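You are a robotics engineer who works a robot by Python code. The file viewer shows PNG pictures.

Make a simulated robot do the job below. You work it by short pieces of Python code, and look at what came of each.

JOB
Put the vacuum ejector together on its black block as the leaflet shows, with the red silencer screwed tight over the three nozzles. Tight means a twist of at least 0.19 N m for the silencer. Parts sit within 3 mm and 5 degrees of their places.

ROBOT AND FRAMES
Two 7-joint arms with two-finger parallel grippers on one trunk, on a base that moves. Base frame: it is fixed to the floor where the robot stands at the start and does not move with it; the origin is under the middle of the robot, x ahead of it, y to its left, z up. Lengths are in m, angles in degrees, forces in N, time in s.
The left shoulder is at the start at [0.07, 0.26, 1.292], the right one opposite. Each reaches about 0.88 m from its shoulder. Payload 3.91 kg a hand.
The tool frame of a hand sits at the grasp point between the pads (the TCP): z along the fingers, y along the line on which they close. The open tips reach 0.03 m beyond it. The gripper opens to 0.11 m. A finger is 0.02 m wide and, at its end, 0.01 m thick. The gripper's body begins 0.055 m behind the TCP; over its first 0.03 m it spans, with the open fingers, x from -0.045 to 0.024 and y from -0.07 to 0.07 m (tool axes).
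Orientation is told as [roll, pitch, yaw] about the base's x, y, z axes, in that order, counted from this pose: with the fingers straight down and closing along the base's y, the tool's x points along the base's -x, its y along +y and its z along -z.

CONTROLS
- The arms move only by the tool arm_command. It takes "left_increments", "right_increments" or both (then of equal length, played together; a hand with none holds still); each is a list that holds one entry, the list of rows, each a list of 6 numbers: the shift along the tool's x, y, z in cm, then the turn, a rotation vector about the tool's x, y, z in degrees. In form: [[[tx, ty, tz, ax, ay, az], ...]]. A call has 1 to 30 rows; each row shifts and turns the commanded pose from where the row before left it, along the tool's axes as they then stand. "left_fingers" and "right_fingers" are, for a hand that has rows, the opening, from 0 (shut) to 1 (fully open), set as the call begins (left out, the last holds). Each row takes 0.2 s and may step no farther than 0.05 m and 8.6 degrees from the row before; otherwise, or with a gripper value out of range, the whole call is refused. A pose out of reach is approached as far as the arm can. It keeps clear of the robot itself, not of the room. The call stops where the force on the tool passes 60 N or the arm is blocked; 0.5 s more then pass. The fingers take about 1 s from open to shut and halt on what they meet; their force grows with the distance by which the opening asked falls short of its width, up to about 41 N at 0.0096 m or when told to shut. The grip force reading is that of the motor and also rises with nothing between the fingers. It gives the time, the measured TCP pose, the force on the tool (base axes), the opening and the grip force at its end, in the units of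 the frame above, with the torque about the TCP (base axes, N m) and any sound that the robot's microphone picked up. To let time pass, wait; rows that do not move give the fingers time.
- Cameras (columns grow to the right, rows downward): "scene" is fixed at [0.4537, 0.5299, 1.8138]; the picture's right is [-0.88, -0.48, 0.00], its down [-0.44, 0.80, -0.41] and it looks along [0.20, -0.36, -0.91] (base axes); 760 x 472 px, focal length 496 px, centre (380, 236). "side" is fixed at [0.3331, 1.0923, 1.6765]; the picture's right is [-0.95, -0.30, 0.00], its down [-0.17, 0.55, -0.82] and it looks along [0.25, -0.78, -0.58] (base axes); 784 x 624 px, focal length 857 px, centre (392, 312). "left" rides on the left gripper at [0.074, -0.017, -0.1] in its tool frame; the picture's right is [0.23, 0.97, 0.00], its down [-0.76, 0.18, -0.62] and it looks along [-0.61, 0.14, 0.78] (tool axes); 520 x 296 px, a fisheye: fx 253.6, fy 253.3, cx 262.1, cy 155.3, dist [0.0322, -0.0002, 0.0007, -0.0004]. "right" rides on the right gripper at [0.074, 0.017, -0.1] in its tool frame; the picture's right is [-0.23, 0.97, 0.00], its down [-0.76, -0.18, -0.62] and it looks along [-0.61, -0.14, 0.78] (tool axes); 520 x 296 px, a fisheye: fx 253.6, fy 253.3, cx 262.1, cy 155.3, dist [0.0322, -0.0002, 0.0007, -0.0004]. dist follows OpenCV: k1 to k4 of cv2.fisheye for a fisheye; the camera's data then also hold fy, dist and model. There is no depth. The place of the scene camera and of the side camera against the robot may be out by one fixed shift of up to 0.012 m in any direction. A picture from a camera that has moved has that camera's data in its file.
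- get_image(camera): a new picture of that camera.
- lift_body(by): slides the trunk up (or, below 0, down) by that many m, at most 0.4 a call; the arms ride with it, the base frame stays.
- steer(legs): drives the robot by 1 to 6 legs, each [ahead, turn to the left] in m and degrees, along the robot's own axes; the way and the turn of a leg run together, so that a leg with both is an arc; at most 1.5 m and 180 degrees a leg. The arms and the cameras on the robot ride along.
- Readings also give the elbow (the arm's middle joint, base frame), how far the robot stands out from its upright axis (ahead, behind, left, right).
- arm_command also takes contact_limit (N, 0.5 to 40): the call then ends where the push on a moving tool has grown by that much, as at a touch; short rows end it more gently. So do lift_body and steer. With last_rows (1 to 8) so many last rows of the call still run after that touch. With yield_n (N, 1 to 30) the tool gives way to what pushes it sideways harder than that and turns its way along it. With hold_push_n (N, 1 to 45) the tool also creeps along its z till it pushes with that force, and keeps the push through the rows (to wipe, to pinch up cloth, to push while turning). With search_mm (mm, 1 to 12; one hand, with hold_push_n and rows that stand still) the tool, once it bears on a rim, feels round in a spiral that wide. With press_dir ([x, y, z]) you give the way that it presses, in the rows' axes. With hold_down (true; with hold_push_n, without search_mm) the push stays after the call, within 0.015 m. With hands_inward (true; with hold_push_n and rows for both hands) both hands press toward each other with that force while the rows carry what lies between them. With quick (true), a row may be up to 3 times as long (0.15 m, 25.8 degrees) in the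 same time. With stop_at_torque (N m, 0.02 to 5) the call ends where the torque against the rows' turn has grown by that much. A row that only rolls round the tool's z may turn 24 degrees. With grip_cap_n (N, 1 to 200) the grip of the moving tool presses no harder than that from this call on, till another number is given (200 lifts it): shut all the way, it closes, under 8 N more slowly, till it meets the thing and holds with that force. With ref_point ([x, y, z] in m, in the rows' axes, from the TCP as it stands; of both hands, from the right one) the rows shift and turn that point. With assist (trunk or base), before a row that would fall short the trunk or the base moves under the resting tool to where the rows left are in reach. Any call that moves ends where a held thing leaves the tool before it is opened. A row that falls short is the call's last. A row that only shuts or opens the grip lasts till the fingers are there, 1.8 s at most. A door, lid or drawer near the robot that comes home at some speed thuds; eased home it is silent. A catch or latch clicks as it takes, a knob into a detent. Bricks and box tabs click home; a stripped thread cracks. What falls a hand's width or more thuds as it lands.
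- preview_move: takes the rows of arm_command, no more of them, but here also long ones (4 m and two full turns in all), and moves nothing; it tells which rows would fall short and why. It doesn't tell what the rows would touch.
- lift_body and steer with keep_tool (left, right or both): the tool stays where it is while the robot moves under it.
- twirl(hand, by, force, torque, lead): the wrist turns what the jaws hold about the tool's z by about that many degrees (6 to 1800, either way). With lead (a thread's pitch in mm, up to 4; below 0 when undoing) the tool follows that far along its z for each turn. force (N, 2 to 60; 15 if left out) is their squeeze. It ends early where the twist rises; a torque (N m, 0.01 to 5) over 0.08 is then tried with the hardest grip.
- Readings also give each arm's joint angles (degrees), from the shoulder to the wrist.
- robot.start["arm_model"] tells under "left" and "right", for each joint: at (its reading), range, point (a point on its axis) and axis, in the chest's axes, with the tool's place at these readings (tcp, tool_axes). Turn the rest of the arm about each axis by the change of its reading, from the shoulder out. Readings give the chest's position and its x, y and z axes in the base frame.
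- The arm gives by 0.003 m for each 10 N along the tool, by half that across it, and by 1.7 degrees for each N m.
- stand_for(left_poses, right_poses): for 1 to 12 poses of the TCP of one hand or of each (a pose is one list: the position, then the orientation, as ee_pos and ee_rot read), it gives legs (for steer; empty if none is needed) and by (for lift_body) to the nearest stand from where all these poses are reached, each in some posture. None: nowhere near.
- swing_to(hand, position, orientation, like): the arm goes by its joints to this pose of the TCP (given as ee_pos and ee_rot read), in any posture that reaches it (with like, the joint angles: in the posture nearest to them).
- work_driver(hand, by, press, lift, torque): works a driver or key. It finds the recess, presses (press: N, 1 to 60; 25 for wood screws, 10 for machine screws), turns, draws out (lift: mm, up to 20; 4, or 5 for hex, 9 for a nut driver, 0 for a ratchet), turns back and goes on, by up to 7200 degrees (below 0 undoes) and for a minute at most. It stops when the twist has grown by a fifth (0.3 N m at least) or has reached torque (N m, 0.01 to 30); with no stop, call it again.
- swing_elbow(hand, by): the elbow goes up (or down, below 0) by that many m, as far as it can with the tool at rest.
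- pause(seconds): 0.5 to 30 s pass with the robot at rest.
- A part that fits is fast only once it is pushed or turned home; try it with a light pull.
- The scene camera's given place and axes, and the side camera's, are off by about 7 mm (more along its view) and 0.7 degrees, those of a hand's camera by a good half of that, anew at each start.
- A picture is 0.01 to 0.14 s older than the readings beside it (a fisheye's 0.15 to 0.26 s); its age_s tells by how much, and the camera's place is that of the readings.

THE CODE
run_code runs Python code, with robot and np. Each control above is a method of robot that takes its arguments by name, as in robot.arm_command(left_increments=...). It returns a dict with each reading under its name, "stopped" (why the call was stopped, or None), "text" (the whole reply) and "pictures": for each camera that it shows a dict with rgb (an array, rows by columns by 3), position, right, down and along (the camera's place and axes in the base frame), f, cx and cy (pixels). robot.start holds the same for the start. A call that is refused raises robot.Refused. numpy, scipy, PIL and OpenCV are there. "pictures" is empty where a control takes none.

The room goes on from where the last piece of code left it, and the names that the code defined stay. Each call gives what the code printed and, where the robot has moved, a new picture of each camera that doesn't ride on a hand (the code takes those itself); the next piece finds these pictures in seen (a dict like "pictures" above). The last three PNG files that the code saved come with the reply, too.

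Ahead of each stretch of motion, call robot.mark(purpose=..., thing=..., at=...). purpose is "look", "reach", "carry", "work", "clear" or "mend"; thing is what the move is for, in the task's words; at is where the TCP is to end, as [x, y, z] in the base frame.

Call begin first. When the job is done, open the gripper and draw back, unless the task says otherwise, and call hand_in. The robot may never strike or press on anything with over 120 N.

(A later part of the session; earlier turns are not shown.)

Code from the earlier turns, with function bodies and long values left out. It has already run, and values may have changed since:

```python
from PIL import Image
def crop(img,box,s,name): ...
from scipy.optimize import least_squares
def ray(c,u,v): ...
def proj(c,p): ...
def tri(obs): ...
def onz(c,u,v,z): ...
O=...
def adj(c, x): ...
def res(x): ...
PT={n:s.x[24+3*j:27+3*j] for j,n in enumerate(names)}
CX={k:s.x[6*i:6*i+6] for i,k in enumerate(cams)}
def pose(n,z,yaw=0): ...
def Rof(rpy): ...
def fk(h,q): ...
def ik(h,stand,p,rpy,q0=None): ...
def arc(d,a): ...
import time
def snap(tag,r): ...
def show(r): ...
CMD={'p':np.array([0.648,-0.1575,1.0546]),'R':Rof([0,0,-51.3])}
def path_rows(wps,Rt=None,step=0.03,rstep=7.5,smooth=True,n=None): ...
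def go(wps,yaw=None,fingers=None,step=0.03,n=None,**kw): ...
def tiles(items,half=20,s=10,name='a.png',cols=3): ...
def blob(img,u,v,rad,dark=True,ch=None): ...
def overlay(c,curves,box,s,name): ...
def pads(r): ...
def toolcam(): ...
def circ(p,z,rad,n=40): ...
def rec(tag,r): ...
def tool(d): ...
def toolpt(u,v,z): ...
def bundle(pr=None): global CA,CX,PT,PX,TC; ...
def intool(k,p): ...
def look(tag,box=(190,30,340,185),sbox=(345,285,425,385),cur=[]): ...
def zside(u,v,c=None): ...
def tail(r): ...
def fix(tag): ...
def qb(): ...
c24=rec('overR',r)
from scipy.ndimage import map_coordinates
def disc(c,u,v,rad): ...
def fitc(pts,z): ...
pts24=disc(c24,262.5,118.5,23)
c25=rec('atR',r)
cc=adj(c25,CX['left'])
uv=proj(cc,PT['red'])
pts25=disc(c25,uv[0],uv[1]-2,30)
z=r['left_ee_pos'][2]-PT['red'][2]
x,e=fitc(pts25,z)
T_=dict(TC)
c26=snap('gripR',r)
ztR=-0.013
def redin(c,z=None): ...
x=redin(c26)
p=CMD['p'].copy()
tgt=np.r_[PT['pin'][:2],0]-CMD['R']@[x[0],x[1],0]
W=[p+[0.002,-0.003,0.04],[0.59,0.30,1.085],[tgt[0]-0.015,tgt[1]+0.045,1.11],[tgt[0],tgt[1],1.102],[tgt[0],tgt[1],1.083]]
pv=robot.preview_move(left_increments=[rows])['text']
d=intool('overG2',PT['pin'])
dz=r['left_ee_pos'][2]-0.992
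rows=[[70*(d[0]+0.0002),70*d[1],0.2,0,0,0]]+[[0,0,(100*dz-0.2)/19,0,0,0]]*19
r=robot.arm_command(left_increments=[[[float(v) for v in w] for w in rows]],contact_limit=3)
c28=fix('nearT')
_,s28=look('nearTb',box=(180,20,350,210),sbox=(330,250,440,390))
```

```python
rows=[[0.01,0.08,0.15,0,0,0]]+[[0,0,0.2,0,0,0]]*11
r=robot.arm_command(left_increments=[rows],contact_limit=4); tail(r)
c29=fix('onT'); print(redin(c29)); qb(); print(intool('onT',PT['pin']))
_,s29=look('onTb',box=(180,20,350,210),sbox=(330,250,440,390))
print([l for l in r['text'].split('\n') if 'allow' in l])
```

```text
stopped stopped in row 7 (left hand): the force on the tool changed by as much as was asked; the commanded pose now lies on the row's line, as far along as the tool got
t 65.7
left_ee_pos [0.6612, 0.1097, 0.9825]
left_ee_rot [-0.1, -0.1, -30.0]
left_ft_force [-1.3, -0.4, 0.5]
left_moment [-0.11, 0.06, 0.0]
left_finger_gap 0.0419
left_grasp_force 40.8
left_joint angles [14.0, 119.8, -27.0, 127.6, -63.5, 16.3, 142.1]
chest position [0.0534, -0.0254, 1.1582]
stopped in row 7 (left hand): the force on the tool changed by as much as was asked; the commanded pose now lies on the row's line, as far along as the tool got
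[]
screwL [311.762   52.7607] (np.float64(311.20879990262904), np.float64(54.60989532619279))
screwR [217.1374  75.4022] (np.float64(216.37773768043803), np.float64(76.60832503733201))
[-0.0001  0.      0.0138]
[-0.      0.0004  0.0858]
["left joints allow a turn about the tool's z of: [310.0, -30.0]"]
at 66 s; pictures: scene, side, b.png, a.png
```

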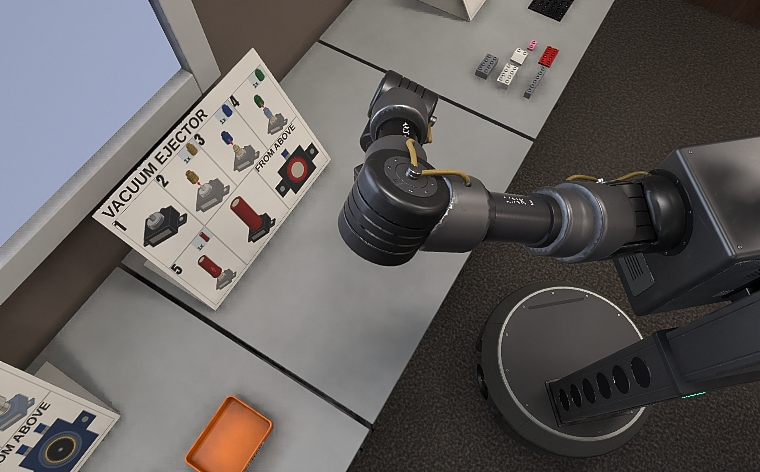

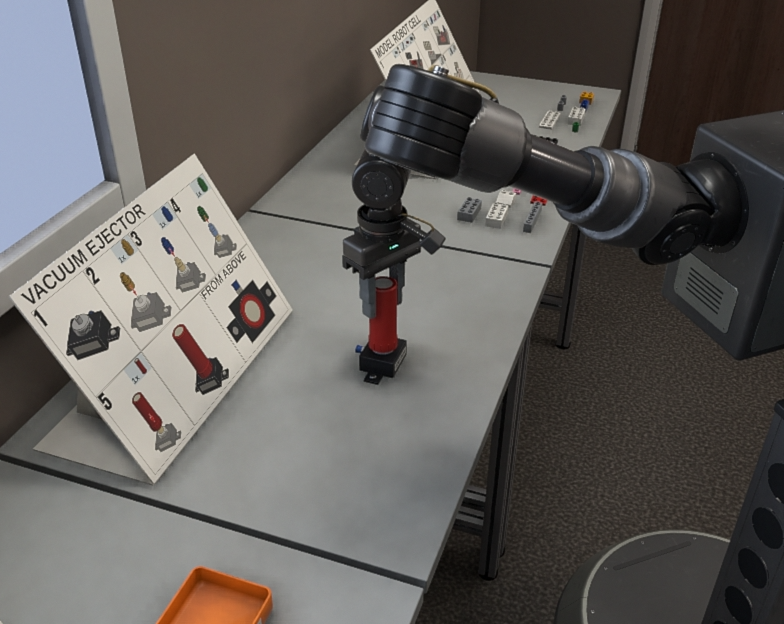

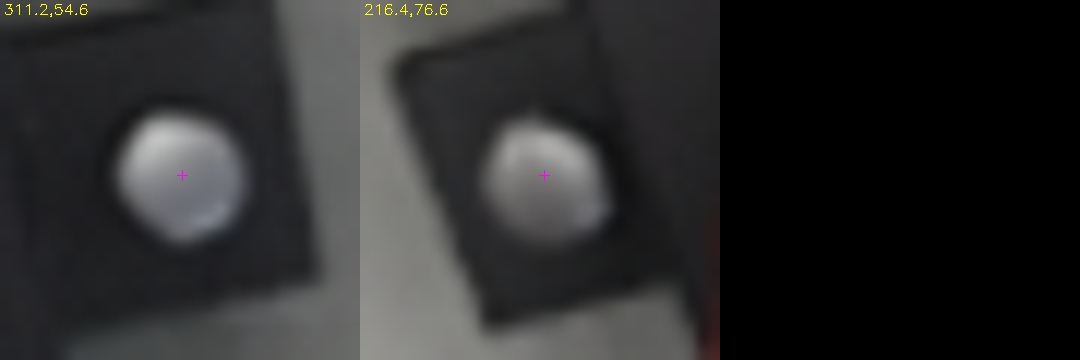

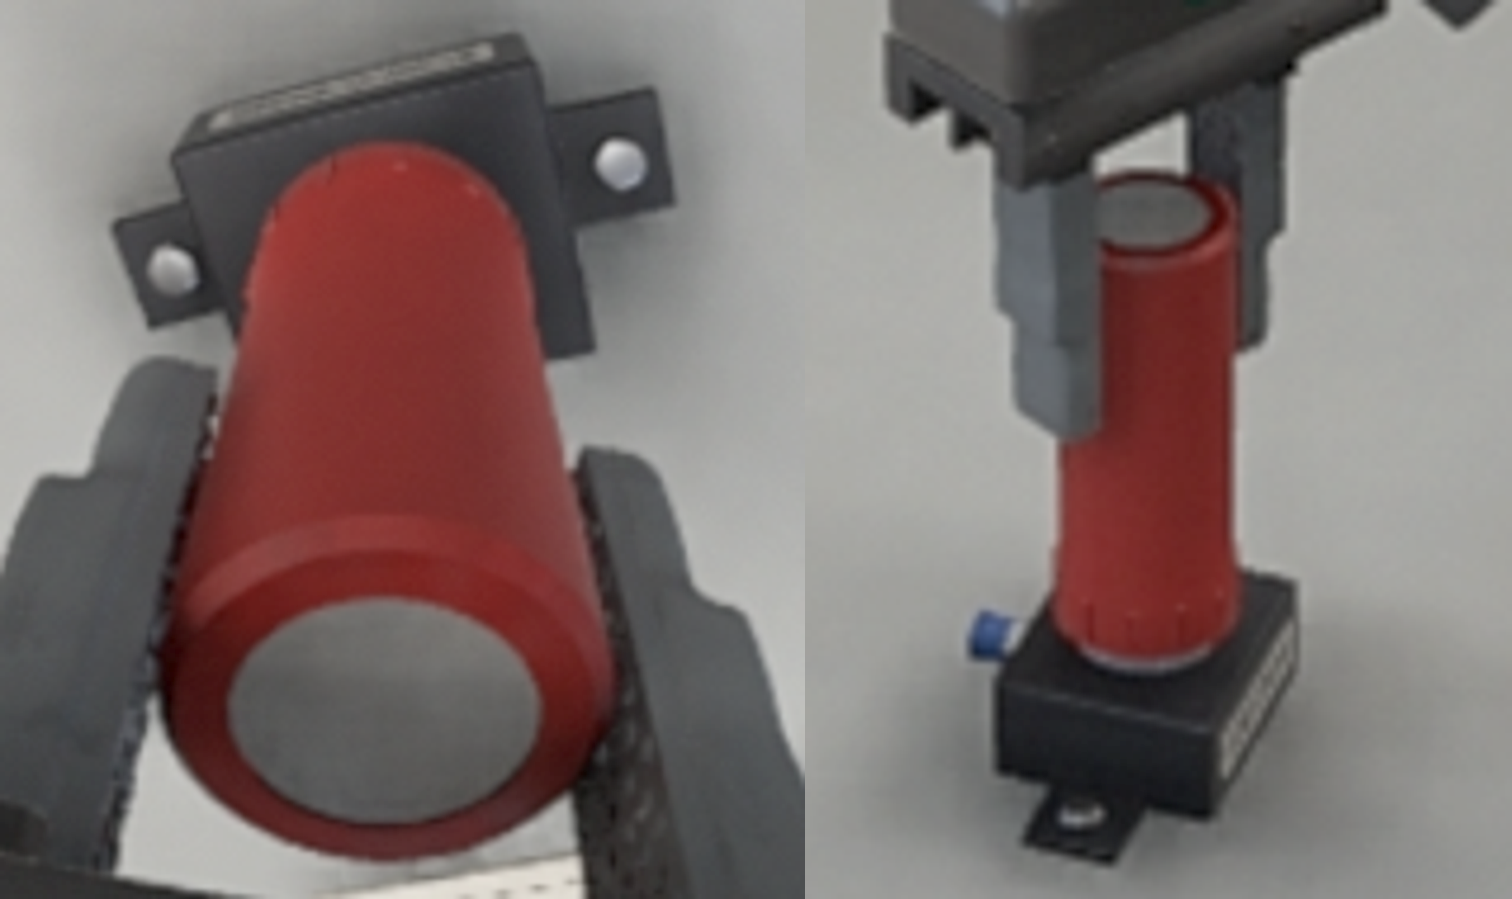

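```python
rows=[[0,0,0,0,0,10],[0,0,0,0,0,15]]+[[0,0,0,0,0,18]]*14
pv=robot.preview_move(left_increments=[rows])['text']; print(pv)
if pv.startswith('every'):
    robot.mark(purpose='work',thing='red silencer',at=[0.6613,0.109,0.975])
    r=robot.arm_command(left_increments=[rows],hold_push_n=5,stop_at_torque=0.25); tail(r)
    c30,s30=look('t1',box=(180,20,350,210),sbox=(330,250,440,390)); print(redin(c30))
```

```text
every row is in reach
stopped None
t 69.5
left_ee_pos [0.6597, 0.1109, 0.9802]
left_ee_rot [0.0, -0.2, 53.1]
left_ft_force [-1.5, 2.9, 3.5]
left_moment [-0.06, 0.09, 0.05]
left_finger_gap 0.0419
left_grasp_force 40.8
left_joint angles [10.8, 122.9, -28.5, 127.7, -58.2, 16.3, -134.7]
chest position [0.052, -0.0256, 1.1589]
: [[0.6243, -0.7812, 0.0004], [0.7812, 0.6243, 0.0004], [-0.0006, 0.0001, 1.0]]
[]
[-0.0001  0.      0.0138]
at 69 s; pictures: scene, side, a.png
```

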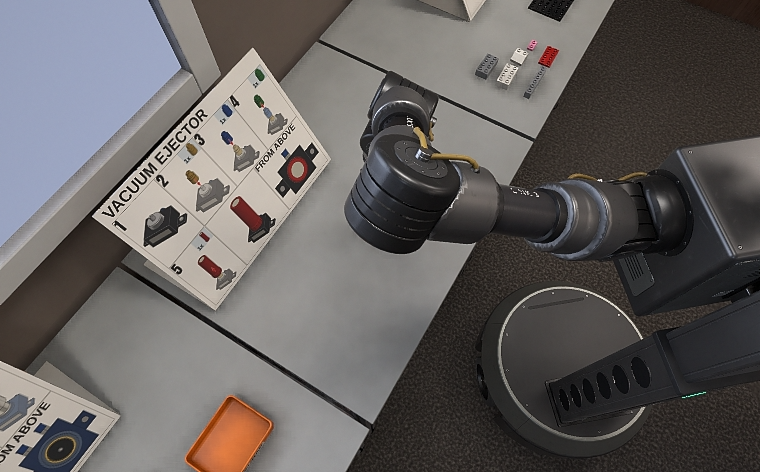

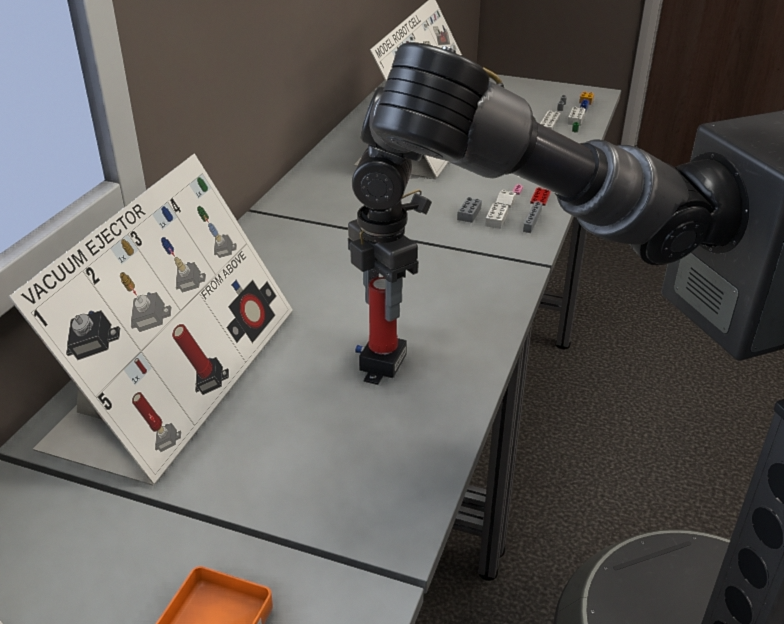

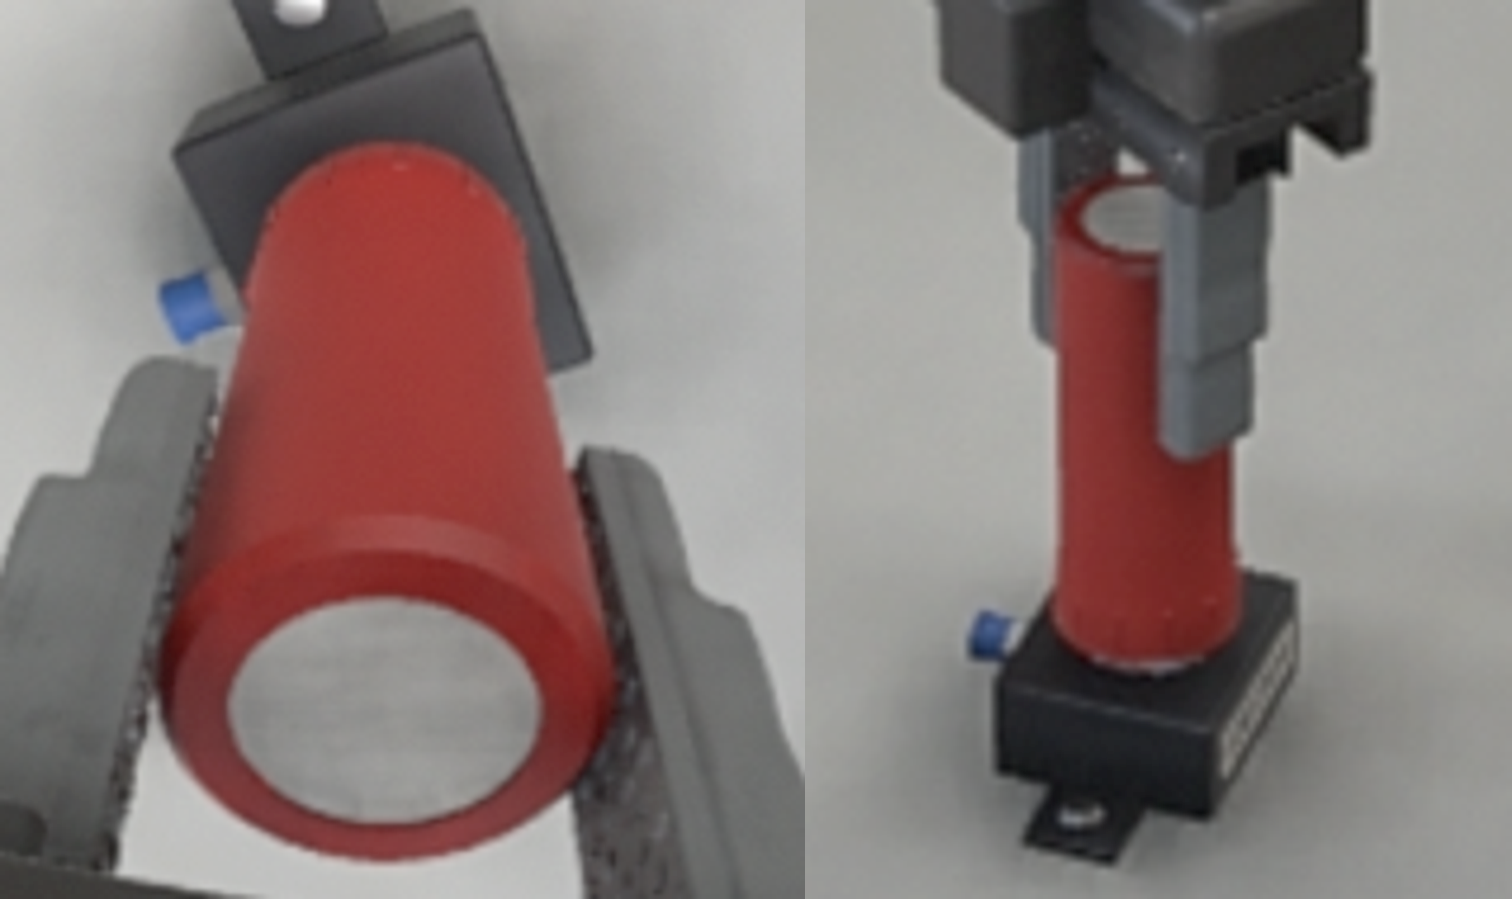

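```python
def rim(s_):
    im=s_['rgb'].astype(float); red=(im[...,0]-im[...,1])[:,380:386].mean(1); 
    top=np.median(red[335:343]); v=340
    while red[v]>top/2: v+=1
    return v-1+.5+(red[v-1]-top/2)/(red[v-1]-red[v])
print([rim(s_) for s_ in (s28,s29,s30)])
robot.mark(purpose='work',thing='red silencer',at=[0.661,0.1095,0.975])
r=robot.twirl(hand='left',by=1440,force=15,torque=0.27,lead=2.2); tail(r)
c31,s31=look('t2',box=(180,20,350,210),sbox=(330,250,440,390)); print(redin(c31),rim(s31))
```

```text
[np.float64(346.02222222222224), np.float64(352.3580508474576), np.float64(352.95338983050846)]
stopped the twist at the wrist rose to the torque asked for
t 131.6
left_ee_pos [0.6596, 0.1086, 0.9741]
left_ee_rot [-0.2, -0.6, -144.7]
left_ft_force [0.0, 0.5, 0.4]
left_moment [-0.02, 0.0, -0.02]
left_finger_gap 0.0646
left_grasp_force 0.1
left_joint angles [19.6, 114.0, -26.6, 127.2, -71.7, 15.2, 26.8]
chest position [0.0533, -0.0258, 1.1589]
fingers rolled: 1157.0
strokes: 9
stopped: the twist at the wrist rose to the torque asked for
['left_mean force: [0.05, -0.07, -0.33]', 'right_mean force: [-0.14, 0.06, 0.28]']
[-0.0027  0.0003  0.0139] 355.7549019607843
at 132 s; pictures: scene, side, a.png
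```

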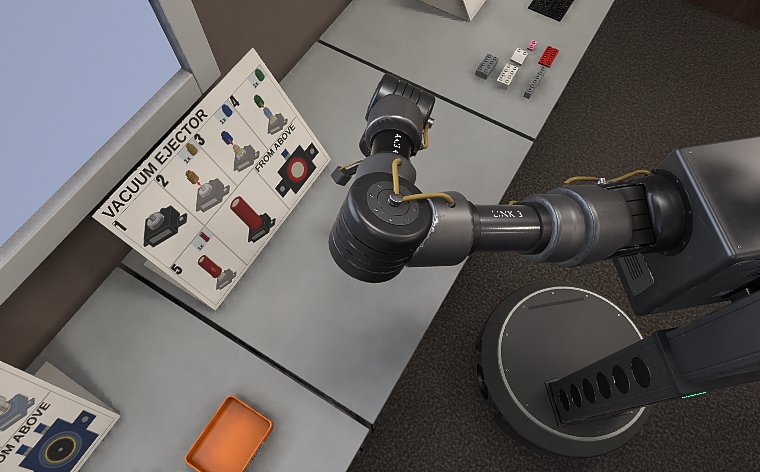

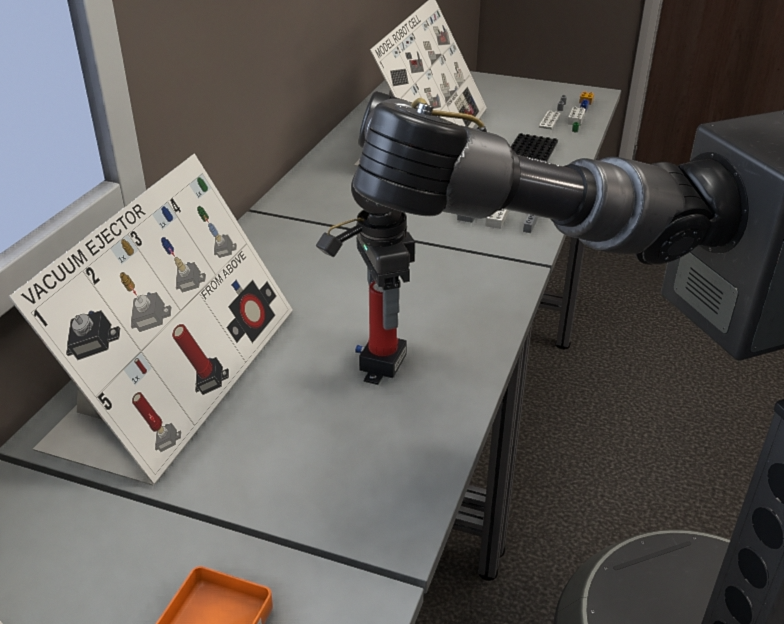

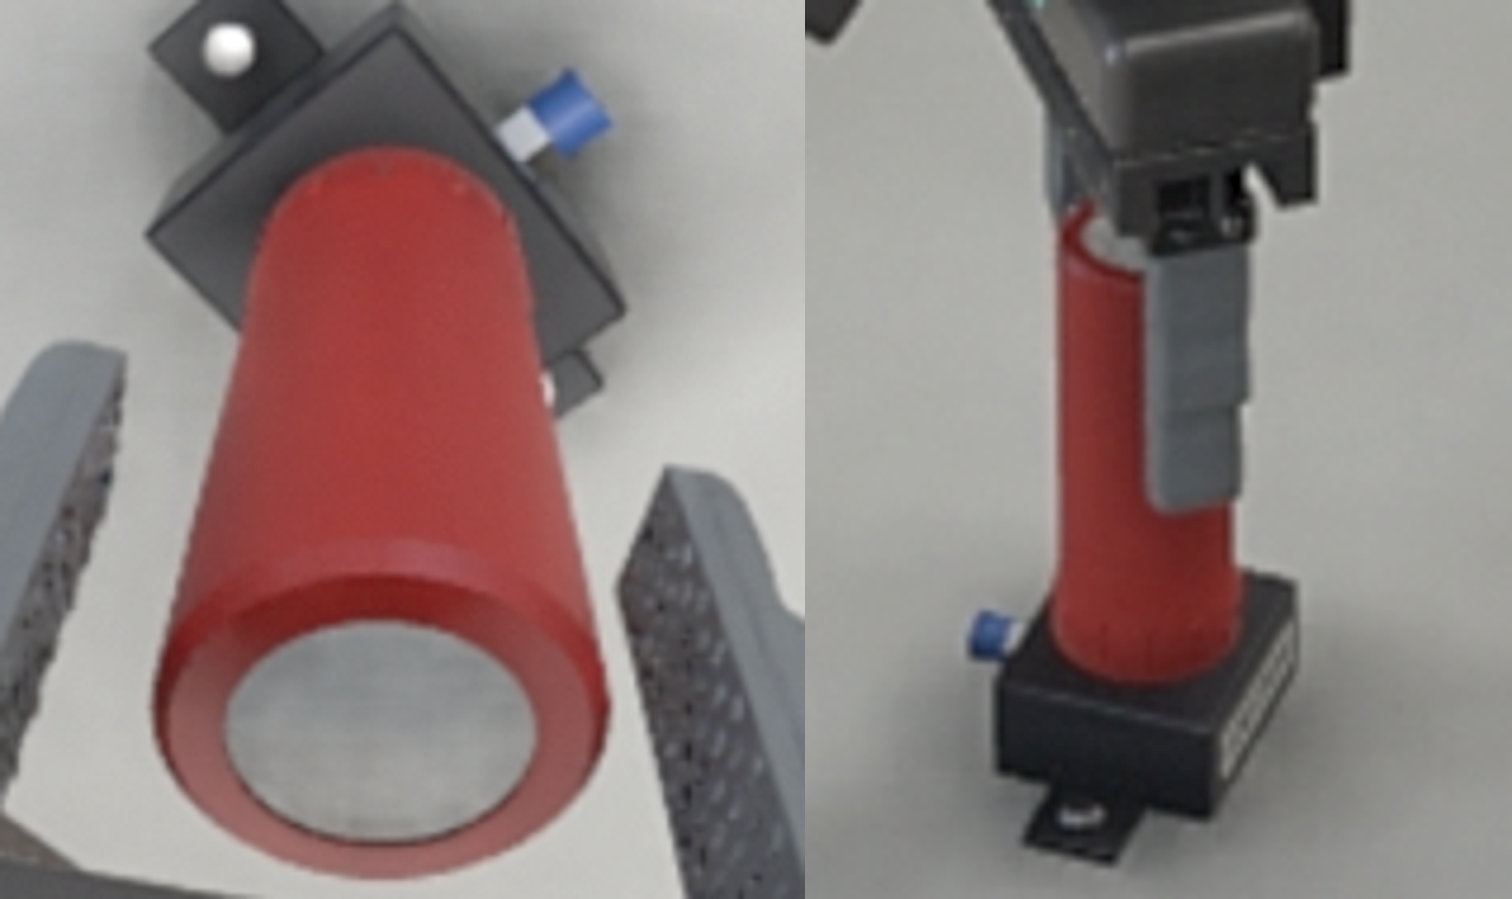

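```python
y=PT['pin']; S=dict(CA['side'])
# block top from its front corners, seen in the side and hand cameras
for uvs in [[('side',290+829/8,260+826/8),('nearPin',190+872/8,30+170/8),('overPin',200+788/8,20+92/8)],[('side',290+934/8,260+643/8),('nearPin',190+114/8,30+368/8),('overPin',200+125/8,20+262/8)]]:
    print('block top corner',tri([(CA[k],u,v) for k,u,v in uvs]))
zs=np.linspace(.86,.90,401); vb=[proj(S,np.array(circ(y,z,.022)))[:,1].max() for z in zs]
print('rim z',[zs[np.argmin(abs(np.array(vb)-rim(s_)-0.1))] for s_ in (s29,s30,s31)])
S['rgb']=np.mean([robot.get_image(camera='side')['pictures']['side']['rgb'] for i in range(4)],0).astype(np.uint8)
a=overlay(S,[circ(y,y[2]-.02,.022)],(352,325,415,388),12,None); b=overlay(S,[],(352,325,415,388),12,None)
Image.fromarray(np.hstack([a,b])).save('a.png')
```

```text
block top corner (array([0.6339, 0.1411, 0.877 ]), [np.float64(0.1), np.float64(0.2), np.float64(0.2)])
block top corner (array([0.632 , 0.079 , 0.8758]), [np.float64(0.1), np.float64(0.2), np.float64(0.1)])
rim z [np.float64(0.884), np.float64(0.8828), np.float64(0.8775)]
at 132 s; pictures: a.png
```

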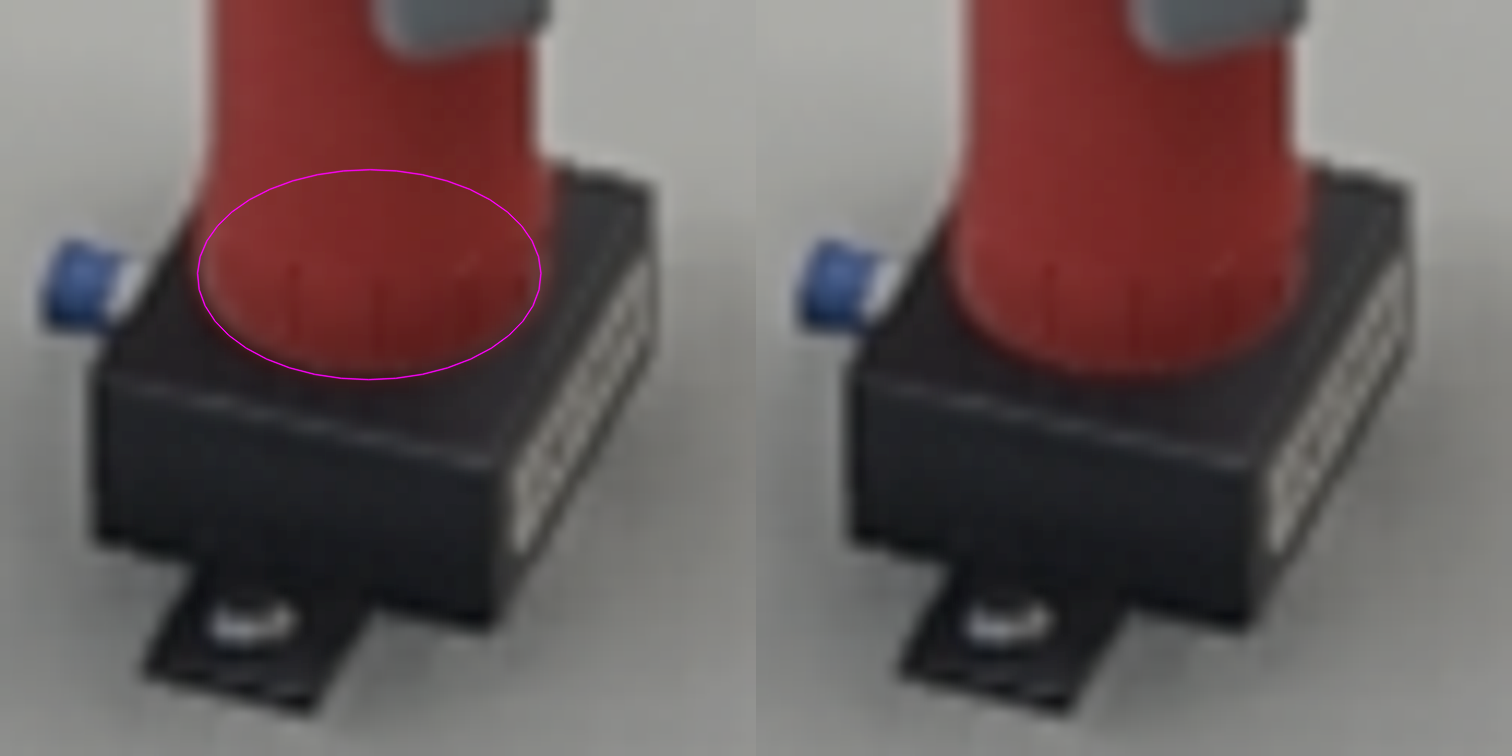

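```python
CMD['p']=np.array(r['left_ee_pos']); CMD['R']=Rof(r['left_ee_rot']); p=CMD['p'].copy()
robot.mark(purpose='clear',thing='red silencer',at=[float(p[0]),float(p[1]),1.105])
r=go([p+[0,0,0.13]],fingers=0.85)
c32,s32=look('end',box=(180,0,350,190),sbox=(330,250,440,390))
b=blob(s32['rgb'],382.6,287,7,dark=False,ch=1); print(b,zside(*b))
```

```text
stopped None
t 133.3
left_ee_pos [0.6592, 0.108, 1.1047]
left_ee_rot [-0.2, -0.6, -144.7]
left_ft_force [-0.9, 0.2, -0.4]
left_moment [-0.02, 0.03, -0.05]
left_finger_gap 0.0937
left_grasp_force 0.1
left_joint angles [16.4, 132.9, -18.0, 121.8, -68.2, 36.2, 22.3]
chest position [0.053, -0.026, 1.1592]
cmd [0.6596 0.1086 1.1041] diff mm [-0.4 -0.6  0.6]
(np.float64(382.922932273118), np.float64(286.78516056735845)) (np.float64(0.9884999999999999), np.float64(0.34250533670126515))
at 133 s; pictures: scene, side, a.png
```

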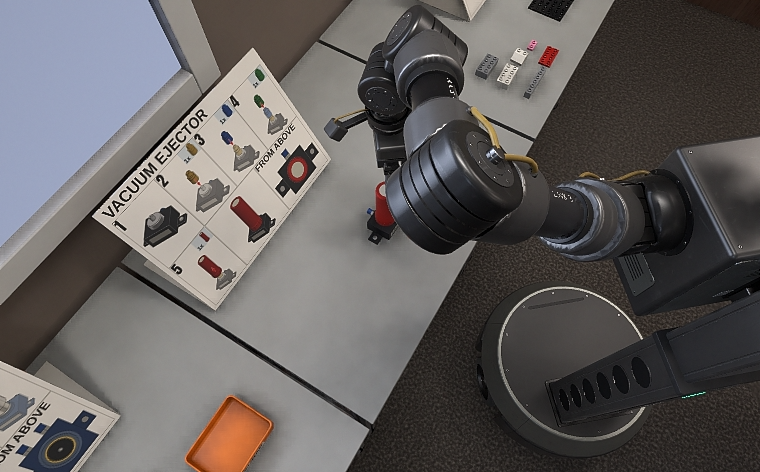

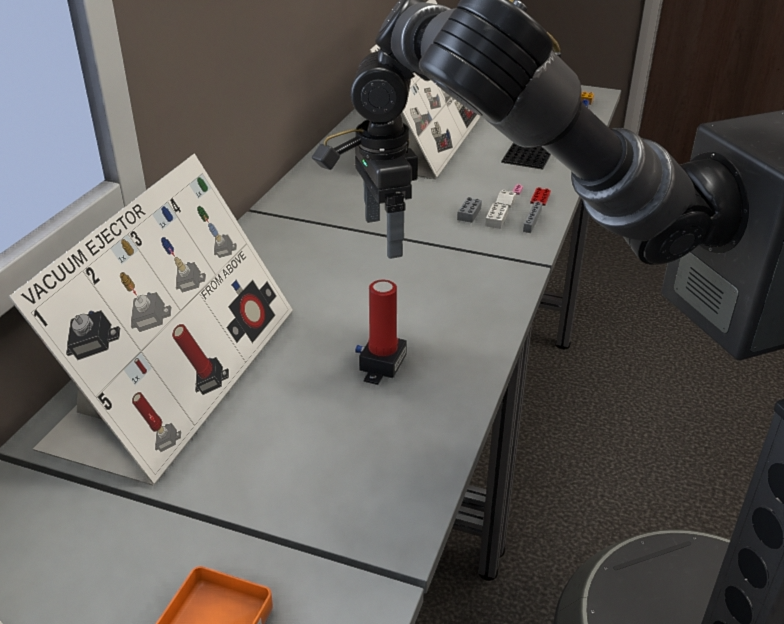

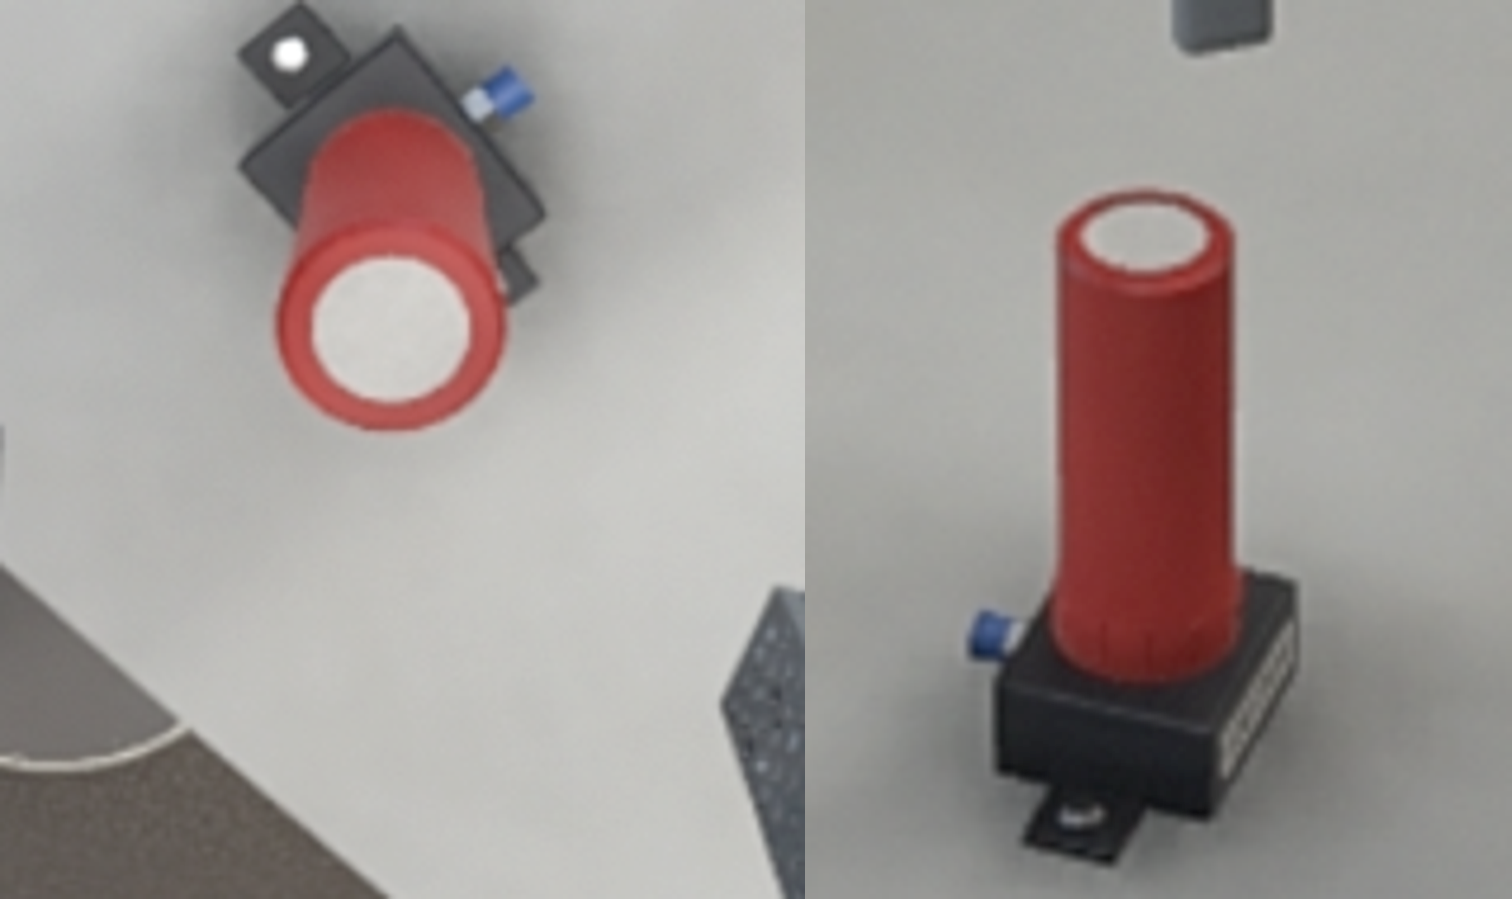

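Request:
hand_in()

```text
Handed in.
```

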